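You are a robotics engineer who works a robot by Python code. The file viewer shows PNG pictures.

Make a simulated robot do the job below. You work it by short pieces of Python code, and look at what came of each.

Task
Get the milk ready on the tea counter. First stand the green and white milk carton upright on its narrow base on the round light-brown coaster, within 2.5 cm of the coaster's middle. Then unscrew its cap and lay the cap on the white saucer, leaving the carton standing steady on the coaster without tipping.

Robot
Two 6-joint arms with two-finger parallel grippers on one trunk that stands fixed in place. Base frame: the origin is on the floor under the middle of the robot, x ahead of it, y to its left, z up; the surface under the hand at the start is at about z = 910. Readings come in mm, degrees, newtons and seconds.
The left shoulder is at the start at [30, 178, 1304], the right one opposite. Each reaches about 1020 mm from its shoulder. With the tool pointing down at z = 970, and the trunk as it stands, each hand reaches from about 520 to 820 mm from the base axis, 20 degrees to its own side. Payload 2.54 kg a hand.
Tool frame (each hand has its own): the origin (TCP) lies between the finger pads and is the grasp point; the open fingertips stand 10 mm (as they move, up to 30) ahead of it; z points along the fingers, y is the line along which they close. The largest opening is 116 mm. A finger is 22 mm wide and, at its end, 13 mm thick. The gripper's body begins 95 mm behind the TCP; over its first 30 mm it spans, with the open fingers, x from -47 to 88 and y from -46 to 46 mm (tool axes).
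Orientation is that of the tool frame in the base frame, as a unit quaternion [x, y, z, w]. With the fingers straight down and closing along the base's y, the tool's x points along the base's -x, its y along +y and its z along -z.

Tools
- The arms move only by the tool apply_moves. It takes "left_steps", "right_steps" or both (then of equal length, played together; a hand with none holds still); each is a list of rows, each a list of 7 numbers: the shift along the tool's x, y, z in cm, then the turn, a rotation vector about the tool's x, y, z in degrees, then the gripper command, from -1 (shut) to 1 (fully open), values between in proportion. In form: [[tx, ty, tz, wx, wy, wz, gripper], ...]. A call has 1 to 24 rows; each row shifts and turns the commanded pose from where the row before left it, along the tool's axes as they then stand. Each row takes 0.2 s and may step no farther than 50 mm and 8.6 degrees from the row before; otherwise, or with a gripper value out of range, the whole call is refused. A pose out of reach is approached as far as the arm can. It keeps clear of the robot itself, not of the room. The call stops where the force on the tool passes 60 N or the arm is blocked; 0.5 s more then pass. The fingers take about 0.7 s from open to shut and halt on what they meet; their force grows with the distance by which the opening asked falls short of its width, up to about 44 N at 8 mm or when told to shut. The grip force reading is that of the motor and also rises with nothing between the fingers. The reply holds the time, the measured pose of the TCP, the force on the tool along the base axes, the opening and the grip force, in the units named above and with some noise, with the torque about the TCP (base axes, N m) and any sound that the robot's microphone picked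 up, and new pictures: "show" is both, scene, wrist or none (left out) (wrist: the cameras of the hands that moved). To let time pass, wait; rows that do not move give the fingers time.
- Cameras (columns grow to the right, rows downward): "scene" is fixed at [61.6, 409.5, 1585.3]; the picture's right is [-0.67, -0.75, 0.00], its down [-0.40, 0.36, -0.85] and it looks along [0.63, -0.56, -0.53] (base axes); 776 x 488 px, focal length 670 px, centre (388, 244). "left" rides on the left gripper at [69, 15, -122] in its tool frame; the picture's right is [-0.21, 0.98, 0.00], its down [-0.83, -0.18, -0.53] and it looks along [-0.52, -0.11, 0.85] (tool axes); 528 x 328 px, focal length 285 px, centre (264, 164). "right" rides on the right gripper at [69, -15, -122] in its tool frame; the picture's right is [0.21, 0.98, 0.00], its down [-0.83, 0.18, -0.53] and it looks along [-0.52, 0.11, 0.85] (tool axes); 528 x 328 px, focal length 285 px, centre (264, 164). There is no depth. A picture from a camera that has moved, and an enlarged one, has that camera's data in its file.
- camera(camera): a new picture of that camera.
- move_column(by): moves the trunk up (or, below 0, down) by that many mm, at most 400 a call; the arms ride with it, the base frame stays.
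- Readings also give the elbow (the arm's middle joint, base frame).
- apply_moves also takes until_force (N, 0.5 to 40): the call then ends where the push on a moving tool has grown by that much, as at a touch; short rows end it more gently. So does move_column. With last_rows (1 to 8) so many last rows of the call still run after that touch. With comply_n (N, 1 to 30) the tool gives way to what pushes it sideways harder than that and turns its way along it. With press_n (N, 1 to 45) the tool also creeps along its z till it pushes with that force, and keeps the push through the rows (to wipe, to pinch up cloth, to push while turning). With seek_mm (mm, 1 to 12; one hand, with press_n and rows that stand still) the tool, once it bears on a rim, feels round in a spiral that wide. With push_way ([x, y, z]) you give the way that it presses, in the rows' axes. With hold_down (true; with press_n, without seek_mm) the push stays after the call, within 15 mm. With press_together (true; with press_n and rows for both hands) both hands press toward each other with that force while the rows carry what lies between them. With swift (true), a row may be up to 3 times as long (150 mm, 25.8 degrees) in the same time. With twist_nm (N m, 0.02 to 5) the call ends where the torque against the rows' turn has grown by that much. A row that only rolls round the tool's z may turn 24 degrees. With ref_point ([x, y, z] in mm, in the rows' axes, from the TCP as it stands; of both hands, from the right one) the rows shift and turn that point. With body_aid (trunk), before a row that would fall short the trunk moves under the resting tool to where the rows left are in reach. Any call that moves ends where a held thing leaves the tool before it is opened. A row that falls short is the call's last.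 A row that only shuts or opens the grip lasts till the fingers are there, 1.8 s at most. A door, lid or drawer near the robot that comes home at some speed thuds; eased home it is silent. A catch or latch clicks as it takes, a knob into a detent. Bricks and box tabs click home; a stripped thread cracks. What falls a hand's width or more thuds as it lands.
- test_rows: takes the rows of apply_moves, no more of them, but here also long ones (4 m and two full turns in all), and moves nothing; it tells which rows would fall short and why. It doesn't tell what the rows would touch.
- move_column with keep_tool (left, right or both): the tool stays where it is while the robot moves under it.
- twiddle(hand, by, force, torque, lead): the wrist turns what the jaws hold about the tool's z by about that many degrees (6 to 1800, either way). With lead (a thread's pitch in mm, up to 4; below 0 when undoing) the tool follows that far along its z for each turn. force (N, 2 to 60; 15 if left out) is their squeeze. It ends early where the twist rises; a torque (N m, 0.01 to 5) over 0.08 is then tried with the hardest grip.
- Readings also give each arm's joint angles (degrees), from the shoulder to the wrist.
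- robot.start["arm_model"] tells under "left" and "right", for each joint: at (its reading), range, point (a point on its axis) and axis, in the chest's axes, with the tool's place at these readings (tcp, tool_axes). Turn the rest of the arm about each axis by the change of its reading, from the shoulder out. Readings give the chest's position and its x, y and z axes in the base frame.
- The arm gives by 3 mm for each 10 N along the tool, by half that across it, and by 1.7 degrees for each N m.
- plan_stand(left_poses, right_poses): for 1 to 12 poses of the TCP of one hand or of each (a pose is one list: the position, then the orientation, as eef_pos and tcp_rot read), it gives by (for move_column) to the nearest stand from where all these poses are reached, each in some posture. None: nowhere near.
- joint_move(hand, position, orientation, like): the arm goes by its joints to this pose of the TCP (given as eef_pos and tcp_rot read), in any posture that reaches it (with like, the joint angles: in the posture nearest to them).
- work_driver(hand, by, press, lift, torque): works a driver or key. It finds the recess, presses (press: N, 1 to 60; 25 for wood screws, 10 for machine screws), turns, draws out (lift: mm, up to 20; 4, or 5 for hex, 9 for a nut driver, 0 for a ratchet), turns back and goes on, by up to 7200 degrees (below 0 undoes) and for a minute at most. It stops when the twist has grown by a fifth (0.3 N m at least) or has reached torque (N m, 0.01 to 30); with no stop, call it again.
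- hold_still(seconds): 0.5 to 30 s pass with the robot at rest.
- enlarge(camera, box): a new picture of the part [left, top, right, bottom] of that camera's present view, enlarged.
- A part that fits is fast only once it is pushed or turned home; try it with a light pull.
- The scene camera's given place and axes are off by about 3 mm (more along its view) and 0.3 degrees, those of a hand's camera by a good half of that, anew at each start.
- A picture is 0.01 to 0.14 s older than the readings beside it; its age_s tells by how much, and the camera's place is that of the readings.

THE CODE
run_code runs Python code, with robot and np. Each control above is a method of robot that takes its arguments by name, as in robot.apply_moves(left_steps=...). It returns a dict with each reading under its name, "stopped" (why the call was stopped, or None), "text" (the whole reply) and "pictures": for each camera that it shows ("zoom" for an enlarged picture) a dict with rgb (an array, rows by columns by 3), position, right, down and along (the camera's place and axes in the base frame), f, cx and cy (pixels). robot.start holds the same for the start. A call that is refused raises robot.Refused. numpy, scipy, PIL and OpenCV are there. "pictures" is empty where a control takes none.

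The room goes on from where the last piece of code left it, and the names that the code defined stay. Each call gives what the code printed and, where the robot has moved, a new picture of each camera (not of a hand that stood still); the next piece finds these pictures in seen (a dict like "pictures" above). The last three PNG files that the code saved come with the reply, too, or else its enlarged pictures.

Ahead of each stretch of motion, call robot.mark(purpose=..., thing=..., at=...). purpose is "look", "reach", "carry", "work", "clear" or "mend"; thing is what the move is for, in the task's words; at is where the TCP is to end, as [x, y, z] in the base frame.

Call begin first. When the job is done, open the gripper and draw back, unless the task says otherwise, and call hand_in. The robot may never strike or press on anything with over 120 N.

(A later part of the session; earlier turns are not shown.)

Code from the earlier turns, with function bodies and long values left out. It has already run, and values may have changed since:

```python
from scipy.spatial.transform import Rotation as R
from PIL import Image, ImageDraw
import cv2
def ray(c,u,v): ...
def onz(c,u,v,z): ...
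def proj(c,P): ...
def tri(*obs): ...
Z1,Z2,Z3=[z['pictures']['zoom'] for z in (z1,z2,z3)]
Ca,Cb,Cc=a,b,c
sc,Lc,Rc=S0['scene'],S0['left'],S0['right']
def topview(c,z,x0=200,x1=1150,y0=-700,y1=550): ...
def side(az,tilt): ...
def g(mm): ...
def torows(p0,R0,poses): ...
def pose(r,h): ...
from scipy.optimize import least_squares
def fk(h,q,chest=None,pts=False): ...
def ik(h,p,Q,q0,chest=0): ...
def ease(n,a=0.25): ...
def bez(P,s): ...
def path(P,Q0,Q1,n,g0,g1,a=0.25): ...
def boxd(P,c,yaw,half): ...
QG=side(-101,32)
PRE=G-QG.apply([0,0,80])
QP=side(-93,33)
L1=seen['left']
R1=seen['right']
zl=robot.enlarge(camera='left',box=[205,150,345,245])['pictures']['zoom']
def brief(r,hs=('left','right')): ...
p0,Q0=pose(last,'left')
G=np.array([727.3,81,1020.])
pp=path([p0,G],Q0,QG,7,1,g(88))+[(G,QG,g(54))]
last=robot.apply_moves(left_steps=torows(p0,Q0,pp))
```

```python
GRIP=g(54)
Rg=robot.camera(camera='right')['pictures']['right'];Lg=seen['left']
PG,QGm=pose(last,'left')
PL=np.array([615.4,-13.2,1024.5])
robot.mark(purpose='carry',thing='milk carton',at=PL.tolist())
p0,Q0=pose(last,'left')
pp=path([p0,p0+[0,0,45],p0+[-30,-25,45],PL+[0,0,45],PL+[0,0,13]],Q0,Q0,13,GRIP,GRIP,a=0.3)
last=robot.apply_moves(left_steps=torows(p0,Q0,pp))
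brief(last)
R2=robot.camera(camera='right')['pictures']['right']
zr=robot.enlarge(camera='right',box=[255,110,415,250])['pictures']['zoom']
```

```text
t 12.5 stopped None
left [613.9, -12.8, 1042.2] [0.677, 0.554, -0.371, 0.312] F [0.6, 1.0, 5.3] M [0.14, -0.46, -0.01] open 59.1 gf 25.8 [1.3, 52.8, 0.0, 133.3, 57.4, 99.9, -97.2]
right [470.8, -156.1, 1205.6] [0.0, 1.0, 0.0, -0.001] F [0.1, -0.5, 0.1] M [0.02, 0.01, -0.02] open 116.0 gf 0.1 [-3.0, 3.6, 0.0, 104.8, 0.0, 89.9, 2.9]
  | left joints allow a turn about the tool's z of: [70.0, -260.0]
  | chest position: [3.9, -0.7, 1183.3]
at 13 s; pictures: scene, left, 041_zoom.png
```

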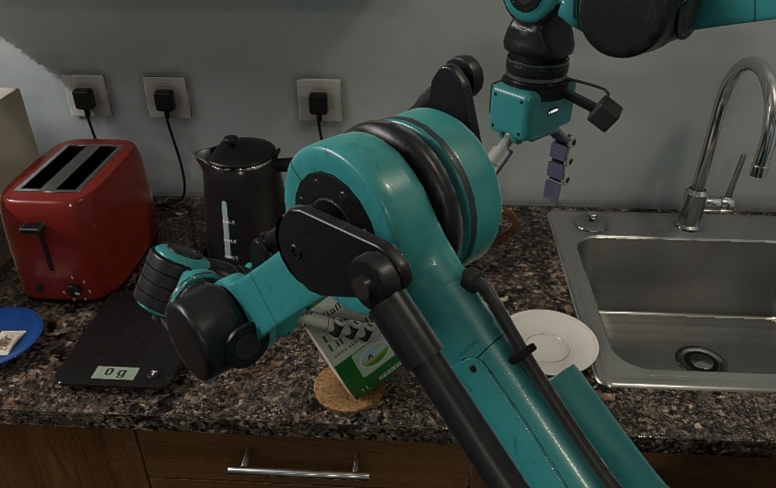

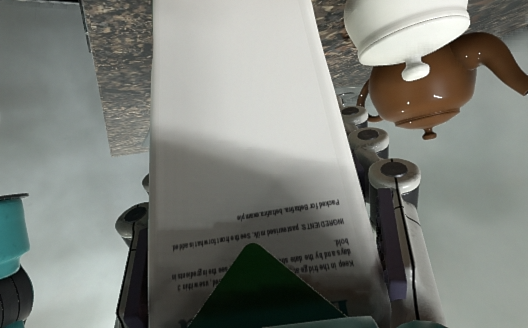

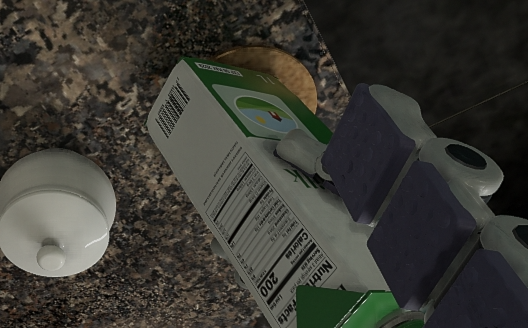

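```python
S2=seen['scene'];L2=seen['left']
zs=robot.enlarge(camera='scene',box=[280,285,430,420])['pictures']['zoom']
Image.fromarray(cv2.resize(R2['rgb'],None,fx=2,fy=2,interpolation=cv2.INTER_CUBIC)).save('r2.png')
Image.fromarray(zs['rgb']).save('zs.png')
Image.fromarray(cv2.resize(Rg['rgb'],None,fx=2,fy=2,interpolation=cv2.INTER_CUBIC)).save('rg.png')
```

```text
at 13 s; pictures: r2.png, zs.png, rg.png
```

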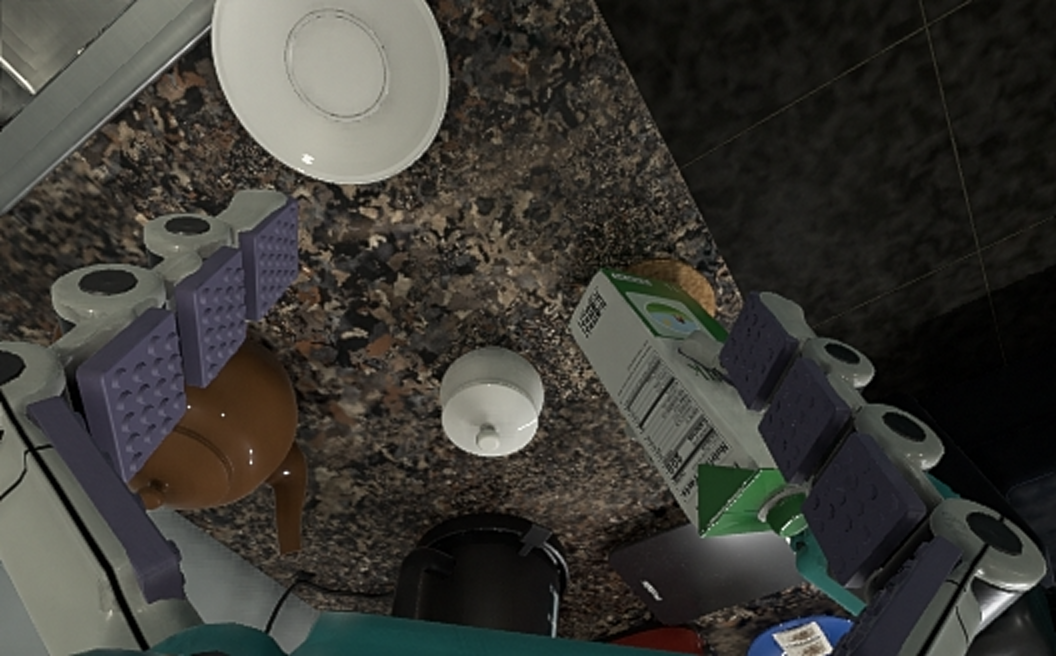

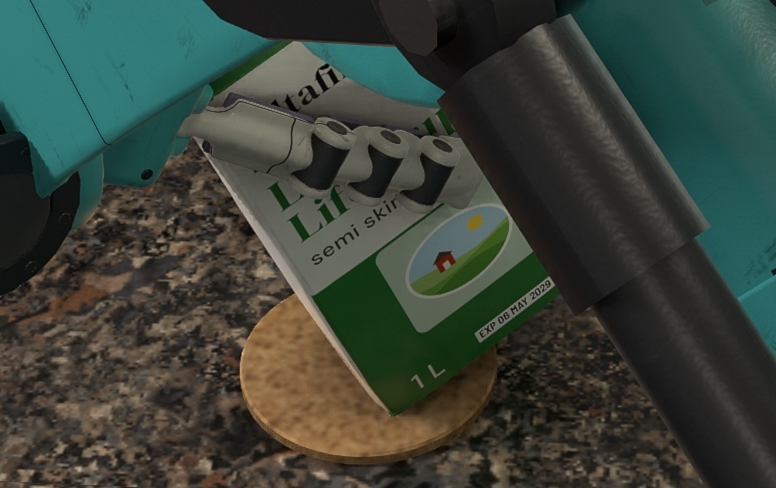

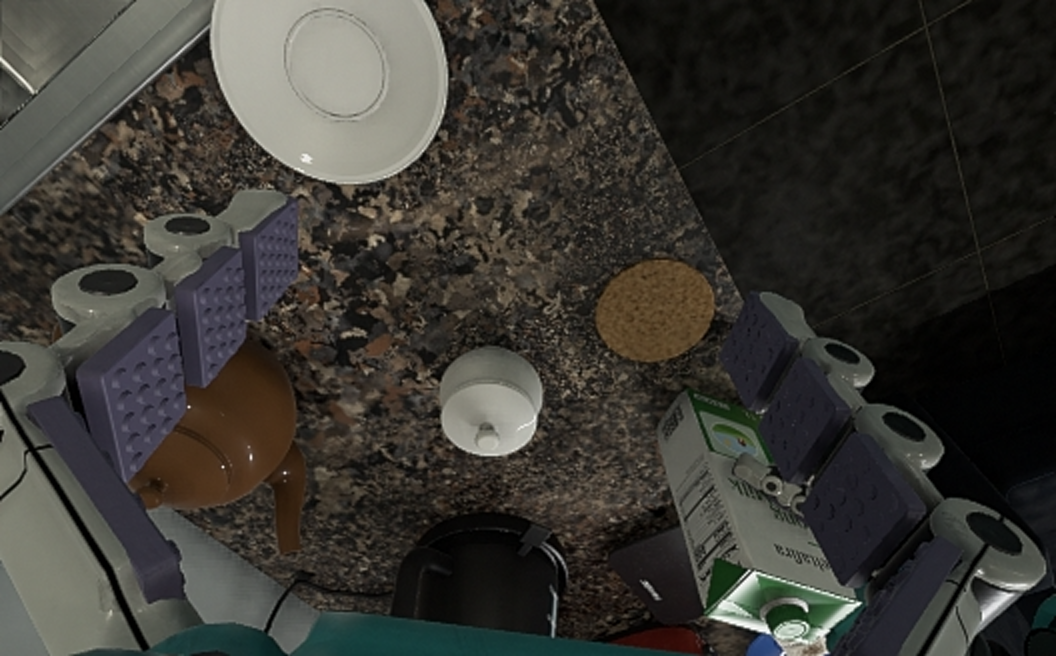

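```python
K0=R.from_euler('z',-11,degrees=True);O0=np.array([727.3,81,906.3])
def onplane(c,u,v,P,n):
    p,d=ray(c,u,v);return p+d*((P-p)@n)/(d@n)
def loc(c,u,v,axis=0,off=-29.5):
    n=K0.apply(np.eye(3)[axis]);return K0.inv().apply(onplane(c,u,v,O0+n*off,n)-O0)
obs=[(loc(Z1,333,463),zs,(392,415)),(loc(Z1,312,341),zs,(312,297)),(loc(Z1,409,349),zs,(445,262)),(loc(Z1,439,325),zs,(476,221)),
(loc(Z3,183,41),zr,(185,55)),(loc(Z3,150,97,1,-45),zr,(147,128)),(loc(Z3,204,101),zr,(250,136)),(loc(Z3,243,207),R2,(388,235)),(loc(Z3,194,266,1,-45),R2,(351,268)),
(loc(L1,271,172,1,47),L2,(253,243))]
for o in obs:print(o[0])
def fit(obs,x0):
    def f(x):
        K=R.from_euler('ZXY',x[3:],degrees=True)
        return np.concatenate([(proj(c,K.apply(P)+x[:3])-uv)*np.linalg.norm(K.apply(P)+x[:3]-c['position'])/c['f'] for P,c,uv in obs])
    s=least_squares(f,x0);return s.x,s.fun
x,res=fit(obs,[610,-50,930,-11,-20,0]);print(x,res)
K=R.from_euler('ZXY',x[3:],degrees=True);O=x[:3]
p,Q=pose(last,'left')
print('low edge',K.apply([[-29,45,0],[29,45,0]])+O)
for d in (0,10,15,20,25):
    print(d,K0.inv().apply(PG+QGm.apply([0,0,d])-O0),K.inv().apply(p+Q.apply([0,0,d])-O))
print('top edge in tool',Q.inv().apply(K.apply([0,47,192])+O-p))
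print(robot.hold_still.__doc__)
```

```text
[-29.5   41.24  -0.37]
[-29.5   41.07  81.94]
[-29.5   -6.03  55.07]
[-29.5  -23.08  63.36]
[-29.5  -44.24   3.66]
[ 25.81 -45.    10.68]
[-29.5  -45.98  87.4 ]
[-29.5  -46.73 196.07]
[ 28.6  -45.   192.75]
[  2.82  47.   167.12]
[608.09 -45.71 927.21 -13.35 -22.12  -1.96] [ 0.01 -0.57  0.33 -0.72  0.11 -0.66 -0.1  -0.11  0.09 -0.82  1.08  0.61
  1.13 -0.63 -2.   -0.26  1.69 -0.01  0.42 -0.98]
low edge [[589.43   1.18 909.35]
 [646.   -11.48 911.19]]
0 [  0.09  -1.51 113.6 ] [  2.14 -12.39 119.08]
10 [  0.11 -10.   108.32] [  2.26 -18.24 110.98]
15 [  0.12 -14.25 105.68] [  2.32 -21.16 106.92]
20 [  0.13 -18.5  103.04] [  2.38 -24.09 102.87]
25 [  0.15 -22.74 100.4 ] [  2.44 -27.01  98.81]
top edge in tool [  5.53  -0.81 -93.9 ]
None
at 13 s; pictures: none, as the robot has not moved
```

```python
cur=robot.camera(camera='left');print(cur['text'])
p0,Q0=pose(last,'left')
E=p0+[8,36.5,1.0]
robot.mark(purpose='mend',thing='milk carton',at=E.tolist())
pp=path([p0,p0+[0,0,22],E+[0,0,22],E],Q0,Q0,8,GRIP,GRIP,a=0.3)
last=robot.apply_moves(left_steps=torows(p0,Q0,pp))
brief(last,['left'])
zs=robot.enlarge(camera='scene',box=[280,285,430,420])['pictures']['zoom']
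zr=robot.enlarge(camera='right',box=[255,110,415,250])['pictures']['zoom']
```

```text
taken
t 14.4 stopped None
left [622.2, 23.6, 1041.9] [0.674, 0.554, -0.376, 0.313] F [0.2, -1.2, 3.7] M [-0.14, -0.23, -0.05] open 59.1 gf 24.8 [4.7, 54.3, 0.0, 131.9, 57.5, 103.1, -98.7]
  | left joints allow a turn about the tool's z of: [70.0, -270.0]
  | chest position: [3.7, -0.8, 1183.3]
at 14 s; pictures: scene, left, 046_zoom.png, 047_zoom.png
```

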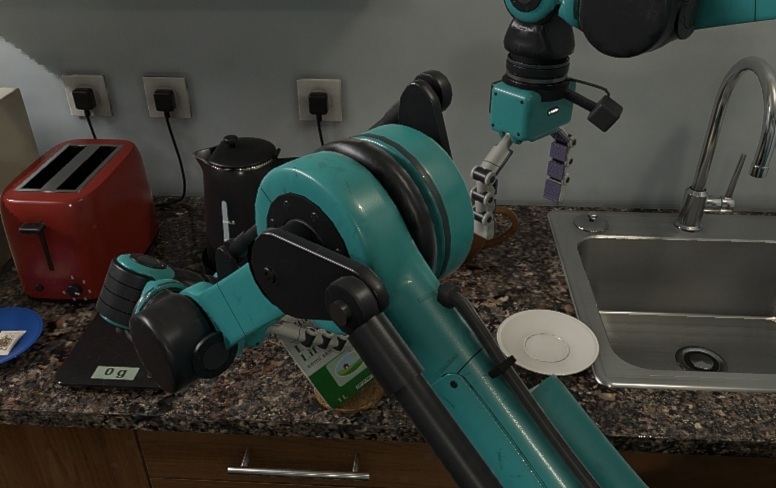

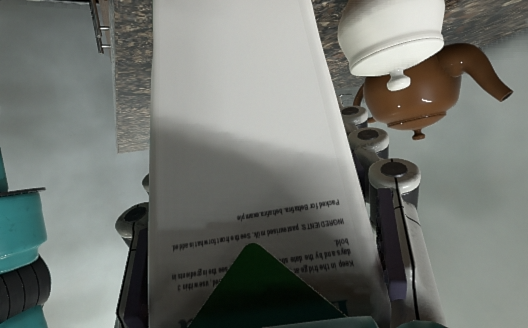

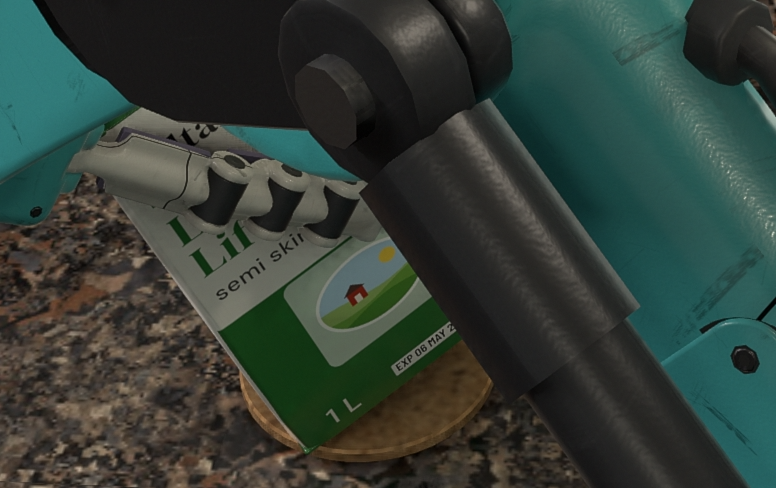

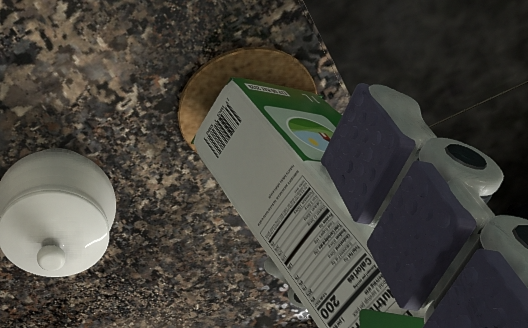

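```python
p0,Q0=pose(last,'left')
uh=K0.apply([1,0,0]);Eg=np.array([625,31,910.5])
piv0=p0+Q0.apply([0,0,15])
pp=[]
for s in ease(10,0.3):
    pv=Eg+R.from_rotvec(uh*np.radians(22.1*s)).apply(piv0-Eg)+[0,0,1.5*np.sin(np.pi*s*0.9)]
    Q=R.from_rotvec(-uh*np.radians(8*s))*Q0
    pp.append((pv-Q.apply([0,0,15]),Q,GRIP))
print(pp[-1][0],pp[-1][1].apply([0,0,1]))
rows=torows(p0,Q0,pp)
t=robot.test_rows(left_steps=rows)['text'];print(t)
if t.startswith('every'):
    robot.mark(purpose='mend',thing='milk carton',at=pp[-1][0].tolist())
    last=robot.apply_moves(left_steps=rows)
    brief(last,['left'])
    zs=robot.enlarge(camera='scene',box=[280,285,430,420])['pictures']['zoom']
    zr=robot.enlarge(camera='right',box=[255,110,415,250])['pictures']['zoom']
    zr2=robot.enlarge(camera='right',box=[290,210,410,290])['pictures']['zoom']
```

```text
[ 613.8   -19.61 1023.68] [-0.17 -0.9  -0.4 ]
every row is in reach
t 16.8 stopped None
left [614.2, -17.7, 1022.5] [0.644, 0.534, -0.422, 0.348] F [0.2, 4.3, 6.5] M [-0.02, -0.08, 0.0] open 59.1 gf 25.5 [2.3, 59.2, 0.0, 137.7, 65.7, 101.9, -95.3]
  | left joints allow a turn about the tool's z of: [70.0, -260.0]
  | chest position: [3.8, -0.2, 1183.3]
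at 17 s; pictures: scene, left, 051_zoom.png, 052_zoom.png, 053_zoom.png
```

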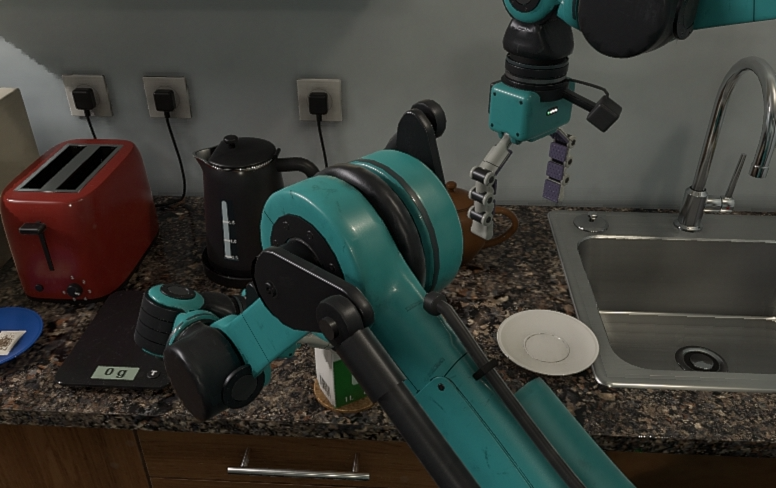

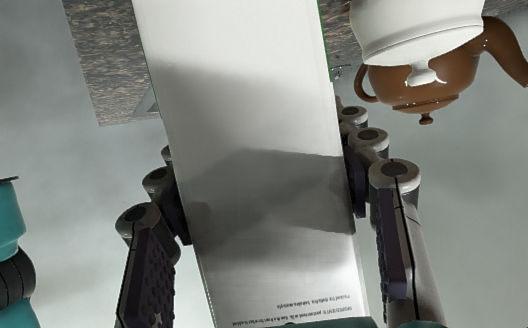

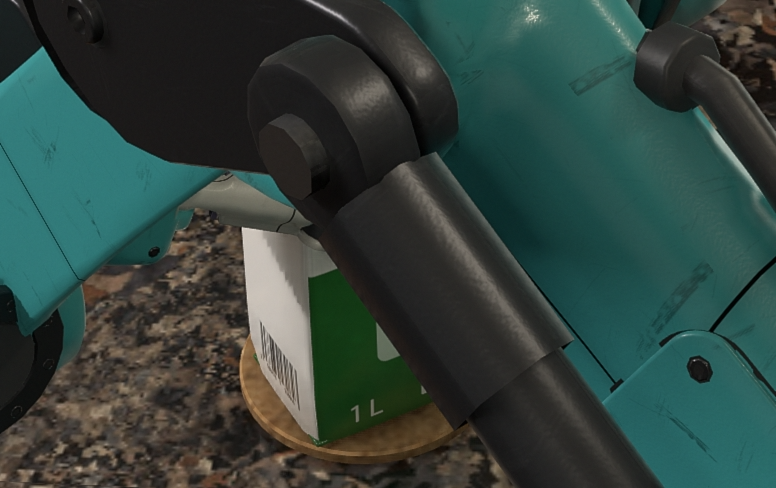

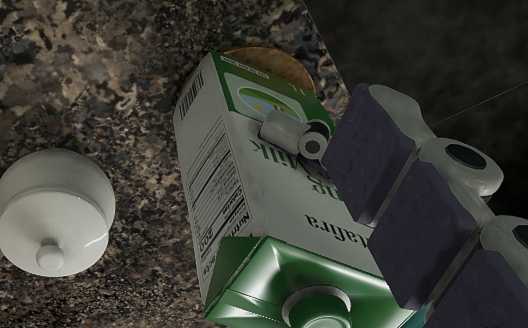

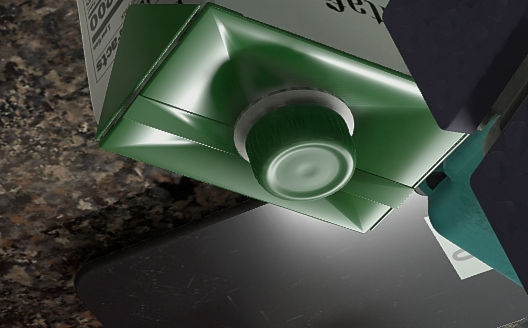

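```python
obs=[(loc(Z1,333,463),zs,(318,444)),(loc(Z1,312,341),zs,(309,278)),(loc(Z1,376,436),zs,(376,409)),
(loc(Z3,183,41),zr,(209,50)),(loc(Z3,150,97,1,-45),zr,(173,114)),(loc(Z3,204,101),zr,(224,109)),(loc(Z3,243,207),zr2,(210,3)),(loc(Z3,194,266,1,-45),zr2,(97,146)),(loc(Z3,313,303,2,193),zr2,(363,233))]
x,res=fit(obs,[615,-12,911,-11,0,0]);print(x,res)
K=R.from_euler('ZXY',x[3:],degrees=True);O=x[:3]
print('cap top by fit',K.apply([0,0,207.5])+O)
for z in (1116,1118,1120):
    P=np.array([onz(zr2,u,v,z) for u,v in [(309,171),(261,178),(356,163),(305,203),(312,139)]]);print(z,P[0],np.linalg.norm(P[1]-P[2]),np.linalg.norm(P[3]-P[4]))
# left fingertip seen by the right camera, on the pad plane
p,Q=pose(last,'left')
n=Q.apply([0,1,0])
for uv in [(269,110),(257,136)]:
    print('tip',Q.inv().apply(onplane(zr,*uv,p-n*33,n)-p))
p,Q=pose(last,'right');n=Q.apply([0,1,0]);R3=robot.camera(camera='right')['pictures']['right']
for uv in [(148,100),(149,138)]: print('open tip',Q.inv().apply(onplane(R3,*uv,p-n*58,n)-p))
for uv in [(377,147),(361,181)]: print('open tip',Q.inv().apply(onplane(R3,*uv,p+n*58,n)-p))
# cap side height from first zoom
for uv in [(349,160),(352,200),(353,247),(353,267)]:
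    print(onplane(Ca,*uv,np.array([727,81,0])+(0 if uv[1]==160 else (14 if uv[1]<260 else 17))*np.array([-.897,.443,0]),np.array([-.897,.443,0])))
print(np.linalg.norm(onz(Ca,273,195,1108)-onz(Ca,425,180,1108)))
```

```text
[614.29 -17.84 911.12 -12.29  -0.     0.25] [-0.02 -0.05 -0.24  0.2  -0.69 -0.45  0.14 -1.93 -1.61  0.93  1.7   0.39
 -1.14  0.67 -0.78 -0.56  1.18 -0.33]
cap top by fit [ 615.19  -18.03 1118.62]
1116 [ 618.35  -15.11 1116.  ] 24.811622728348503 24.983484252773042
1118 [ 616.3   -16.59 1118.  ] 24.576997454321578 24.747233810666426
1120 [ 614.24  -18.06 1120.  ] 24.342372180294653 24.5109833685599
tip [ 29.37 -33.    29.76]
tip [-13.26 -33.    29.95]
open tip [ 13.84 -58.     5.48]
open tip [ -7.16 -58.     7.15]
open tip [11.95 58.    9.27]
open tip [-9.92 58.    8.54]
[ 726.03   79.03 1111.99]
[ 713.71   85.72 1112.34]
[ 714.17   86.65 1102.21]
[ 711.71   88.44 1099.88]
27.374384855560788
at 17 s; pictures: none, as the robot has not moved
```

```python
def down(az): return side(az,90)
p0,Q0=pose(last,'right')
CAP=np.array([615,-17.6,1119.])
H=np.array([615,-17.6,1163.])
robot.mark(purpose='reach',thing='cap of the milk carton',at=[615,-17.6,1137])
pp=path([p0,[595,-37,1210],H],Q0,down(-172),24,1,g(46),a=0.15)
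rows=torows(p0,Q0,pp);print(np.linalg.norm(np.array(rows)[:,3:6],axis=1).max())
t=robot.test_rows(right_steps=rows)['text'];print(t)
if t.startswith('every'):
    last=robot.apply_moves(right_steps=rows)
    brief(last)
    zc=robot.enlarge(camera='right',box=[184,70,344,180])['pictures']['zoom']
    print(proj(zc,CAP))
```

```text
8.431372745417098
right hand would fall short: row 21, 22, 23 (row 21: joint 6 at its end (1 is at the shoulder); short by 3.0 mm and 4.0 degrees; another posture of the arm reaches the last pose; with body_aid the robot looks for a place from which the rows are in reach)
at 17 s; pictures: scene
```

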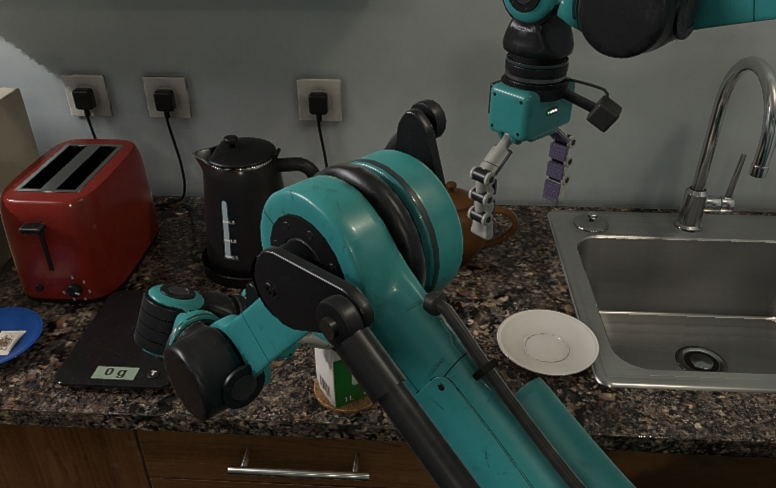

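```python
pp=path([p0,[595,-37,1210],H],Q0,down(-148),21,1,g(46),a=0.15)
rows=torows(p0,Q0,pp);print(np.linalg.norm(np.array(rows)[:,3:6],axis=1).max())
t=robot.test_rows(right_steps=rows)['text'];print(t)
if t.startswith('every'):
    last=robot.apply_moves(right_steps=rows)
    brief(last)
    zc=robot.enlarge(camera='right',box=[184,70,344,180])['pictures']['zoom']
    print(proj(zc,CAP))
```

```text
8.291317447018939
every row is in reach
t 22.6 stopped None
left [614.5, -18.5, 1022.7] [0.644, 0.533, -0.424, 0.351] F [-0.6, 0.5, 7.9] M [-0.14, -0.08, -0.05] open 59.1 gf 25.3 [2.2, 59.3, 0.0, 137.9, 66.1, 101.8, -95.4]
right [614.0, -17.1, 1163.1] [0.96, 0.278, -0.001, -0.001] F [0.8, -0.3, 0.1] M [0.04, 0.01, 0.0] open 45.2 gf 0.1 [-15.4, 31.3, 0.0, 103.0, 0.1, 89.9, 163.2]
  | right joints allow a turn about the tool's z of: [0.0, -330.0]
  | chest position: [4.2, 0.0, 1182.1]
[269.36 140.7 ]
at 23 s; pictures: scene, right, 060_zoom.png
```

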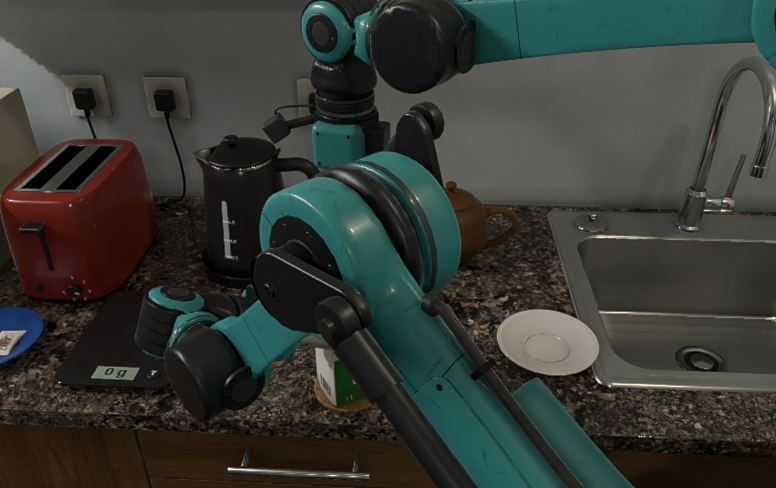

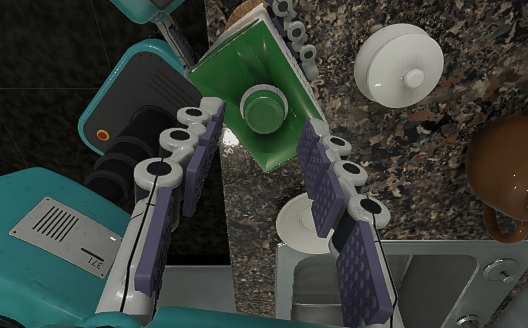

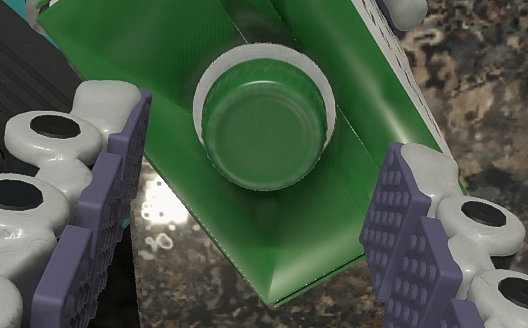

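```python
p,Q=pose(last,'right');n=Q.apply([0,1,0])
X,e=tri((zc,264,136),(zr2,309,171));print(X,e,Q.inv().apply(X-p))
print('corner',tri((zc,273,307),(zr2,210,3)))
print('flange',onz(zc,264,108,1105),np.linalg.norm(onz(zc,193,108,1105)-onz(zc,336,108,1105)))
for uv in [(151,93),(136,197)]: print('tip',Q.inv().apply(onplane(zc,*uv,p-n*22.6,n)-p))
for uv in [(392,143),(360,241)]: print('tip',Q.inv().apply(onplane(zc,*uv,p+n*22.6,n)-p))
zz=Q.apply([0,0,1])
for d in (24,26,28,30):
    T=np.array([Q.inv().apply(onplane(zc,*uv,p+zz*d,zz)-p) for uv in [(151,93),(136,197),(392,143),(360,241)]]);print(d,T[:,:2].ravel(),T.mean(0))
```

```text
[ 615.22  -16.62 1118.66] [0.6, 0.6] [ 1.35  0.36 44.43]
corner (array([ 578.28,  -55.03, 1103.82]), [0.3, 0.3])
flange [ 615.51  -15.46 1105.  ] 31.843765120542383
tip [ 19.71 -22.6    7.49]
tip [ -0.31 -22.6    9.85]
tip [11.41 22.6  29.  ]
tip [-10.94  22.6   29.51]
24 [ 13.39 -23.55  -7.78 -23.4   13.33  21.35  -8.02  21.23] [ 2.73 -1.09 24.  ]
26 [ 12.62 -23.67  -8.84 -23.52  12.56  21.85  -9.08  21.73] [ 1.82 -0.9  26.  ]
28 [ 11.86 -23.78  -9.89 -23.63  11.79  22.35 -10.14  22.22] [ 0.9  -0.71 28.  ]
30 [ 11.09 -23.9  -10.95 -23.74  11.02  22.85 -11.2   22.72] [-0.01 -0.52 30.  ]
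at 23 s; pictures: none, as the robot has not moved
```

```python
p0,Q0=pose(last,'right')
T=p0+Q0.apply([1.3,0.4,25.3]);print(T)
pp=path([p0,T],Q0,Q0,4,g(46),g(40),a=0.3)+[(T,Q0,-1)]
last=robot.apply_moves(right_steps=torows(p0,Q0,pp))
brief(last)
zc=robot.enlarge(camera='right',box=[184,70,344,180])['pictures']['zoom']
```

```text
[ 615.25  -16.71 1137.8 ]
t 24.5 stopped None
left [614.4, -18.6, 1022.6] [0.644, 0.533, -0.423, 0.35] F [-1.0, 0.7, 6.6] M [-0.15, -0.09, -0.02] open 59.1 gf 25.6 [2.2, 59.2, 0.0, 137.9, 66.0, 101.8, -95.4]
right [613.7, -16.2, 1138.6] [0.961, 0.277, 0.001, -0.002] F [0.9, -1.1, 1.0] M [-0.13, 0.02, 0.02] open 26.9 gf 43.8 [-15.4, 32.3, 0.0, 106.9, 0.2, 89.7, 163.1]
  | right joints allow a turn about the tool's z of: [0.0, -330.0]
  | chest position: [4.2, -0.2, 1182.1]
at 25 s; pictures: scene, right, 063_zoom.png
```

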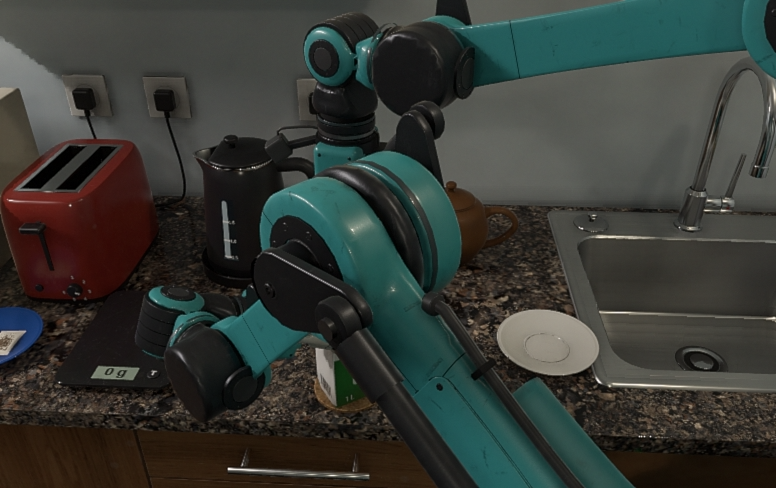

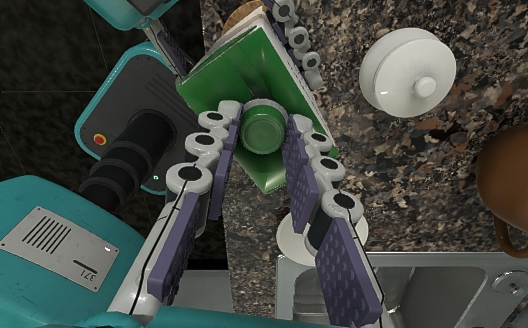

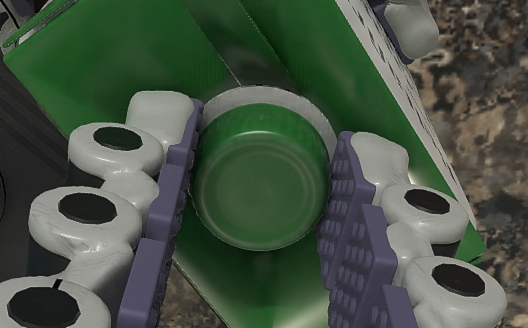

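```python
p0,Q0=pose(last,'right')
ct=Q0.inv().apply(onz(zc,261,192,1118.7)-p0);print('cap in tool',ct)
zz=Q0.apply([0,0,1])
print([Q0.inv().apply(onplane(zc,*uv,p0+zz*30,zz)-p0) for uv in [(203,102),(341,131)]])
REF=[float(np.clip(ct[0],-3,3)),0,25]
def turnrows(angs,lead=3.0): return [[0,0,-lead*a/360/10,0,0,-a,-1] for a in angs]
robot.mark(purpose='work',thing='cap of the milk carton',at=(p0+[0,0,3]).tolist())
last=robot.apply_moves(right_steps=turnrows([3,6,8,10,12,12,9]),ref_point=REF,twist_nm=1.6)
brief(last)
zc=robot.enlarge(camera='right',box=[184,70,344,180])['pictures']['zoom']
```

```text
cap in tool [ 0.68  0.23 19.9 ]
[array([ 11.69, -13.25,  30.  ]), array([11.62, 13.41, 30.  ])]
t 26.4 stopped None
left [614.6, -18.6, 1022.6] [0.643, 0.534, -0.423, 0.351] F [0.9, -1.0, 6.7] M [-0.19, -0.19, 0.03] open 59.1 gf 25.4 [2.2, 59.3, 0.0, 137.9, 66.1, 101.8, -95.3]
right [615.4, -16.7, 1139.8] [0.694, 0.72, -0.002, -0.001] F [-0.6, 0.5, 2.5] M [0.19, 0.22, -0.01] open 26.9 gf 43.6 [-15.4, 32.6, 0.0, 106.7, 0.1, 90.0, 103.3]
  | right joints allow a turn about the tool's z of: [60.0, -270.0]
  | chest position: [4.1, 0.0, 1182.1]
at 26 s; pictures: scene, right, 066_zoom.png
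```

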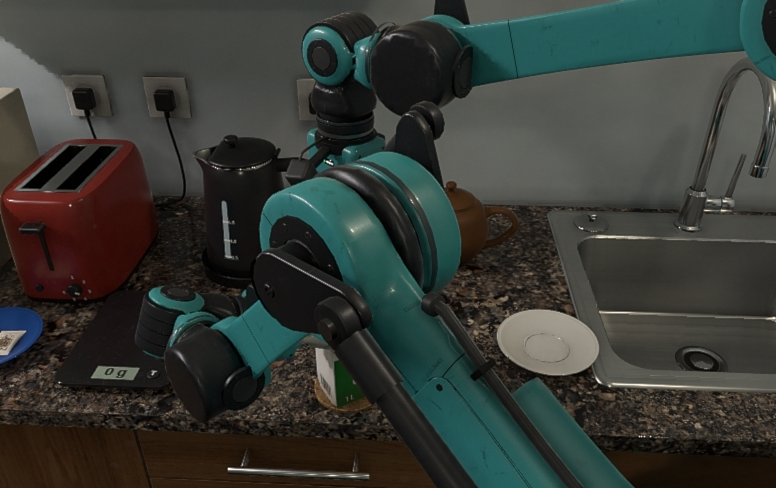

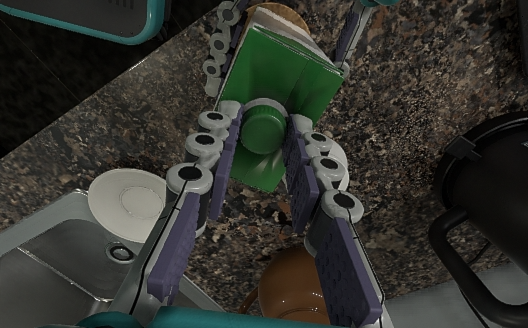

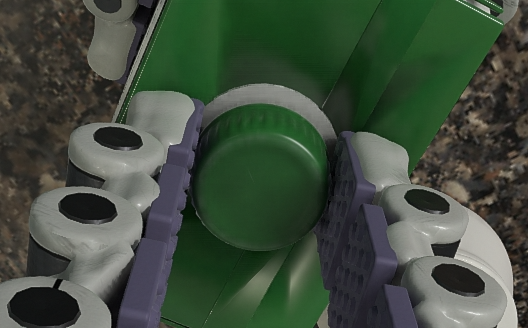

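```python
last=robot.apply_moves(right_steps=turnrows([10,18]+[23]*9+[20,12],lead=4.0),ref_point=[0.5,0,25],twist_nm=1.0)
brief(last)
zc=robot.enlarge(camera='right',box=[184,70,344,180])['pictures']['zoom']
```

```text
t 29.6 stopped None
left [614.7, -18.4, 1022.6] [0.643, 0.534, -0.423, 0.351] F [-0.4, -0.8, 5.8] M [-0.13, -0.07, -0.01] open 59.1 gf 25.3 [2.3, 59.3, 0.0, 137.8, 66.1, 101.9, -95.3]
right [615.5, -16.5, 1143.8] [1.0, -0.008, 0.001, -0.002] F [1.0, -1.0, -0.1] M [-0.01, 0.01, 0.0] open 26.9 gf 43.6 [-15.4, 32.2, 0.0, 106.2, 0.1, 89.6, -163.7]
  | right joints allow a turn about the tool's z of: [330.0, 0.0]
  | chest position: [4.3, -0.1, 1182.1]
at 30 s; pictures: scene, right, 069_zoom.png
```

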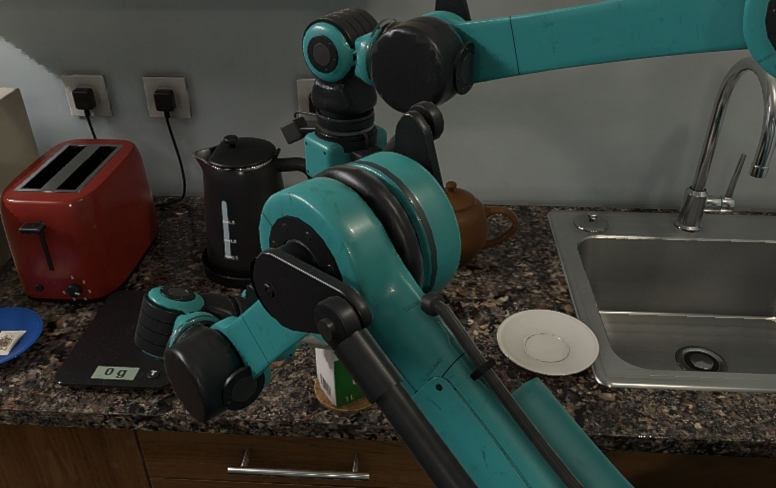

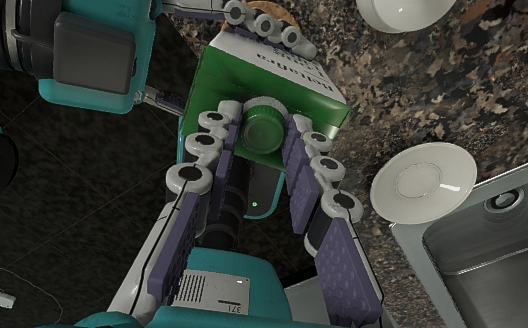

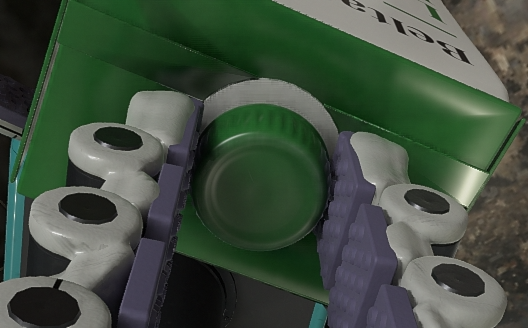

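```python
robot.mark(purpose='work',thing='cap of the milk carton',at=[615.5,-16.5,1159])
last=robot.apply_moves(right_steps=[[0,0,-d/10,0,0,0,-1] for d in (1,1,1,1.5,2.5,4,4)],until_force=5)
brief(last)
zc=robot.enlarge(camera='right',box=[184,70,344,180])['pictures']['zoom']
```

```text
t 31.5 stopped None
left [614.6, -18.6, 1022.7] [0.643, 0.534, -0.423, 0.35] F [-0.3, 0.6, 7.5] M [-0.15, -0.13, 0.04] open 59.1 gf 25.6 [2.2, 59.2, 0.0, 137.8, 66.0, 101.8, -95.3]
right [614.8, -16.7, 1158.7] [1.0, -0.008, 0.001, -0.002] F [-0.9, 0.3, 0.8] M [-0.02, 0.0, 0.0] open 26.9 gf 44.3 [-15.4, 31.4, 0.0, 104.0, 0.2, 89.7, -163.7]
  | right joints allow a turn about the tool's z of: [330.0, 0.0]
  | chest position: [4.3, -0.1, 1182.1]
at 31 s; pictures: scene, right, 072_zoom.png
```

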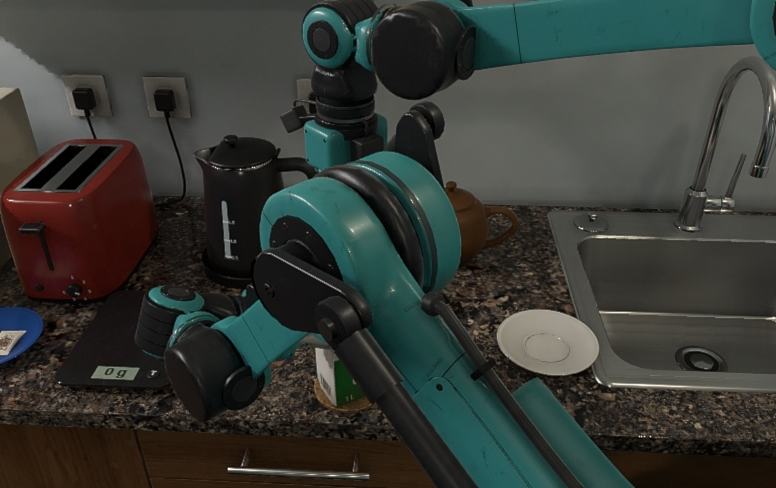

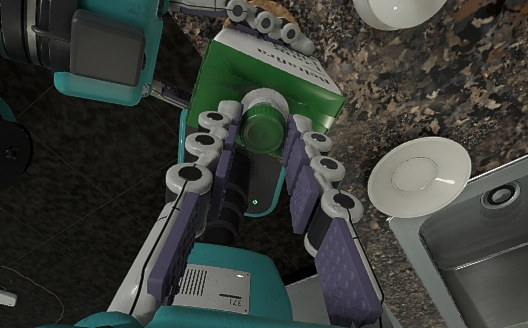

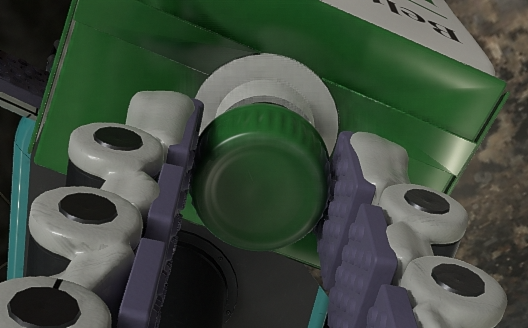

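```python
p0,Q0=pose(last,'right');R4=seen['right']
print(tri((R4,415,174),(R1,168,32),(Cc,372,286)))
SA=np.array([479.5,-284,958.])
Q1=R.from_euler('z',-40,degrees=True)*Q0
pp=path([p0,p0+[-25,-50,30],[479.5,-284,1150],SA],Q0,Q1,15,-1,-1,a=0.35)
rows=torows(p0,Q0,pp);print(np.linalg.norm(np.array(rows)[:,:3],axis=1))
t=robot.test_rows(right_steps=rows)['text'];print(t)
if t.startswith('every'):
    robot.mark(purpose='carry',thing='cap of the milk carton',at=[479.5,-284,943])
    last=robot.apply_moves(right_steps=rows)
    brief(last)
    zs=robot.enlarge(camera='scene',box=[480,285,620,385])['pictures']['zoom']
```

```text
(array([ 480.81, -285.83,  906.76]), [1.7, 2.0, 3.1])
[0.19 0.62 1.18 1.97 2.99 3.98 4.36 4.56 4.63 4.65 4.12 3.38 2.57 1.63
 0.56]
every row is in reach
t 35.4 stopped None
left [614.1, -18.1, 1022.2] [0.643, 0.534, -0.423, 0.35] F [-0.3, 0.9, 6.6] M [-0.14, -0.05, -0.01] open 59.1 gf 25.3 [2.2, 59.3, 0.0, 137.8, 66.0, 101.8, -95.3]
right [480.0, -285.5, 959.2] [0.937, -0.349, 0.002, 0.0] F [0.3, 0.0, 0.5] M [0.02, 0.01, 0.0] open 26.9 gf 43.4 [13.5, 31.8, 0.0, 148.3, 0.1, 89.6, -152.7]
  | right joints allow a turn about the tool's z of: [320.0, -20.0]
  | chest position: [3.4, -0.4, 1182.9]
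at 35 s; pictures: scene, right, 076_zoom.png
```

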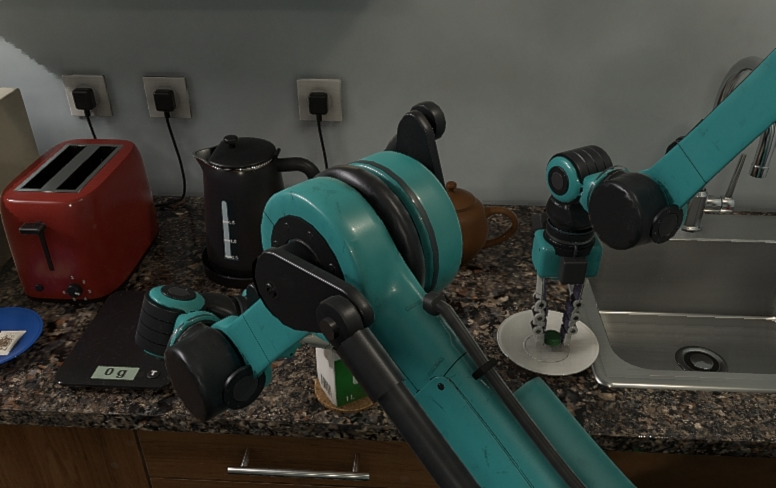

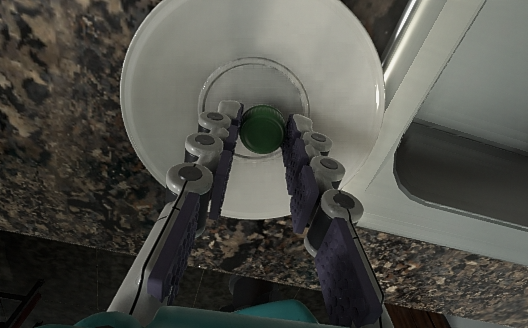

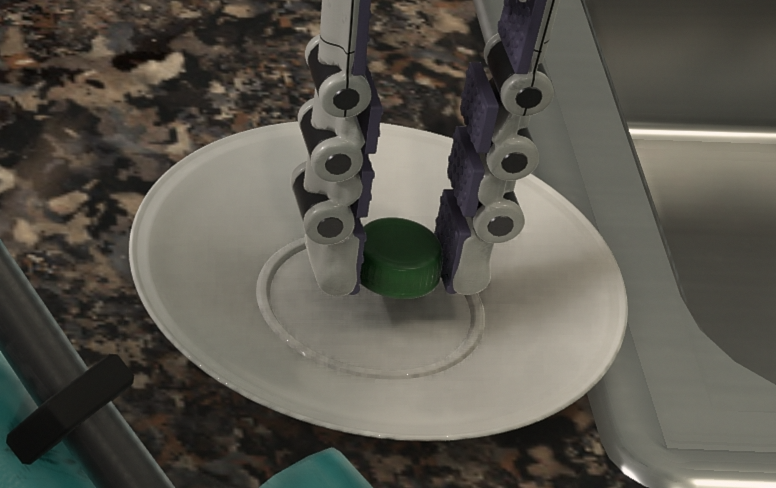

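```python
p0,Q0=pose(last,'right')
print(tri((seen['right'],255,112),(Cc,372,286)))
ds=np.cumsum([4,4,3,2,1.5,1,1,1,1,1,1,1,1])
pp=[(p0+np.array([-0.5*min(1,d/11),1.0*min(1,d/11),-d]),Q0,-1) for d in ds]
last=robot.apply_moves(right_steps=torows(p0,Q0,pp),until_force=2.5)
brief(last,['right'])
zs=robot.enlarge(camera='scene',box=[490,300,610,380])['pictures']['zoom']
```

```text
(array([ 481.8 , -284.43,  909.04]), [4.0, 4.0])
t 37.2 stopped stopped in row 6 (right hand): the force on the tool changed by as much as was asked; the commanded pose now lies on the row's line, as far along as the tool got
right [479.2, -283.3, 945.4] [0.937, -0.349, 0.001, 0.0] F [0.1, 0.0, 0.0] M [-0.04, 0.0, 0.01] open 26.9 gf 43.8 [13.2, 33.6, 0.0, 150.5, 0.1, 89.6, -152.4]
  | right joints allow a turn about the tool's z of: [320.0, -20.0]
  | chest position: [3.9, -0.5, 1182.8]
  | stopped in row 6 (right hand): the force on the tool changed by as much as was asked; the commanded pose now lies on the row's line, as far along as the tool got
at 37 s; pictures: scene, right, 079_zoom.png
```

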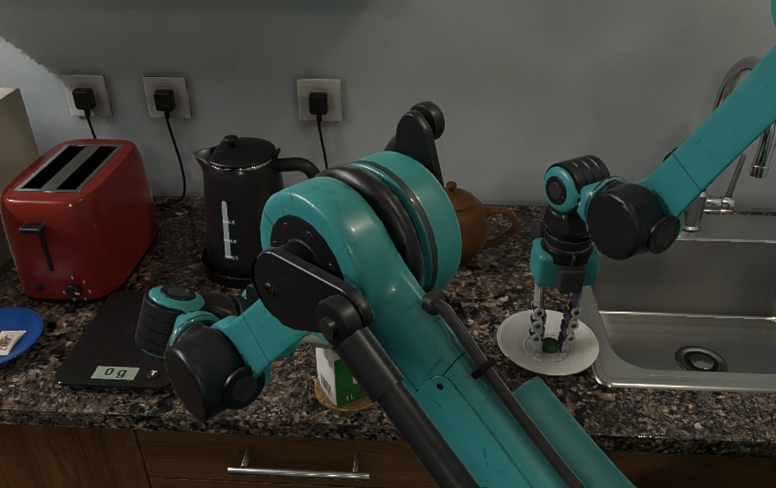

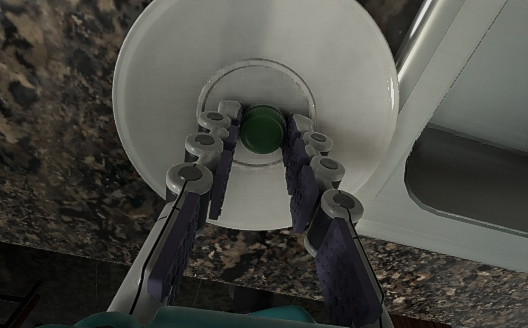

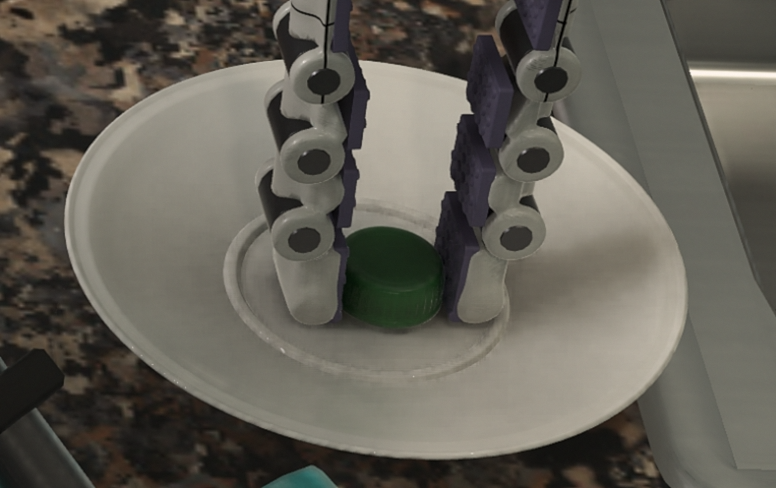

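```python
pl,Ql=pose(last,'left')
def segs(p,Q):
    q,e=ik('left',np.array(p,float),Q,[2,55,0,122,60,90,-110],-120)
    P=fk('left',q,-120,True)[2]
    pts=np.concatenate([np.linspace(a,b,20) for a,b in [(P[1],P[3]),(P[3],P[5]),(P[5],np.array(p,float))]])
    out=[]
    for T in ([615,-15,911],[615,-17,1010],[615,-17,1115]):
        d=np.array(T)-sc['position'];d/=np.linalg.norm(d)
        out.append(np.linalg.norm(np.cross(pts-sc['position'],d),axis=1).min())
    return np.array(out)
print(segs(pl,Ql))
for d,up in [(130,0),(180,0),(220,0),(150,80),(200,80),(150,150),(250,30)]:
    p=pl-Ql.apply([0,0,d])+[0,0,up];print(d,up,p,segs(p,Ql))
pr,Qr=pose(last,'right');cam=seen['right']
for dz,dy in [(120,0),(200,0),(200,40)]:
    c2=dict(cam);c2['position']=cam['position']+[0,dy,dz];print(dz,dy,proj(c2,[615,-15,911]),proj(c2,[480,-284,915]))
```

```text
[60.14  9.69 15.32]
130 0 [ 636.59   99.19 1073.79] [23.6   5.56 20.18]
180 0 [ 645.2   144.31 1093.56] [ 8.94 15.87 39.12]
220 0 [ 652.08  180.4  1109.37] [12.43 32.03 56.77]
150 80 [ 640.03  117.24 1161.7 ] [34.   17.15  4.03]
200 80 [ 648.64  162.35 1181.47] [15.55  6.98 26.02]
150 150 [ 640.03  117.24 1231.7 ] [44.74 29.4  10.95]
250 30 [ 657.25  207.46 1151.23] [18.57 39.11 63.93]
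120 0 [-46.31  79.7 ] [264.27  71.12]
200 0 [14.96 61.05] [264.33  53.72]
200 40 [37.42 44.17] [295.21  36.15]
at 37 s; pictures: none, as the robot has not moved
```

```python
EL=pl-Ql.apply([0,0,150]);ER=np.array([477,-240,1150.])
lp=[(pl,Ql,g(92))]+path([pl,EL],Ql,Ql,9,g(92),1,a=0.35)
rp=[(pr,Qr,g(35))]+path([pr,pr+[0,0,110],ER],Qr,Qr,9,g(35),1,a=0.35)
lr,rr=torows(pl,Ql,lp),torows(pr,Qr,rp)
t=robot.test_rows(left_steps=lr,right_steps=rr)['text'];print(t)
if t.startswith('every'):
    robot.mark(purpose='clear',thing='cap and milk carton',at=ER.tolist())
    last=robot.apply_moves(left_steps=lr,right_steps=rr)
    brief(last)
    zs=robot.enlarge(camera='scene',box=[480,295,620,385])['pictures']['zoom']
    zr=robot.enlarge(camera='right',box=[0,0,160,110])['pictures']['zoom']
```

```text
every row is in reach
t 40.0 stopped None
left [640.3, 117.3, 1081.7] [0.642, 0.535, -0.425, 0.349] F [-0.8, 0.2, -0.5] M [-0.01, -0.01, 0.03] open 115.9 gf 0.2 [13.8, 58.3, 0.0, 124.9, 64.5, 112.5, -100.1]
right [475.9, -238.9, 1150.0] [0.937, -0.349, 0.003, -0.001] F [-0.6, 0.0, 0.5] M [-0.03, 0.0, -0.03] open 113.9 gf 0.1 [7.9, 7.9, 0.0, 114.7, 0.1, 89.6, -147.2]
  | left joints allow a turn about the tool's z of: [70.0, -270.0]
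  | right joints allow a turn about the tool's z of: [320.0, -20.0]
  | chest position: [3.7, 0.1, 1182.9]
at 40 s; pictures: scene, right, left, 083_zoom.png, 084_zoom.png
```

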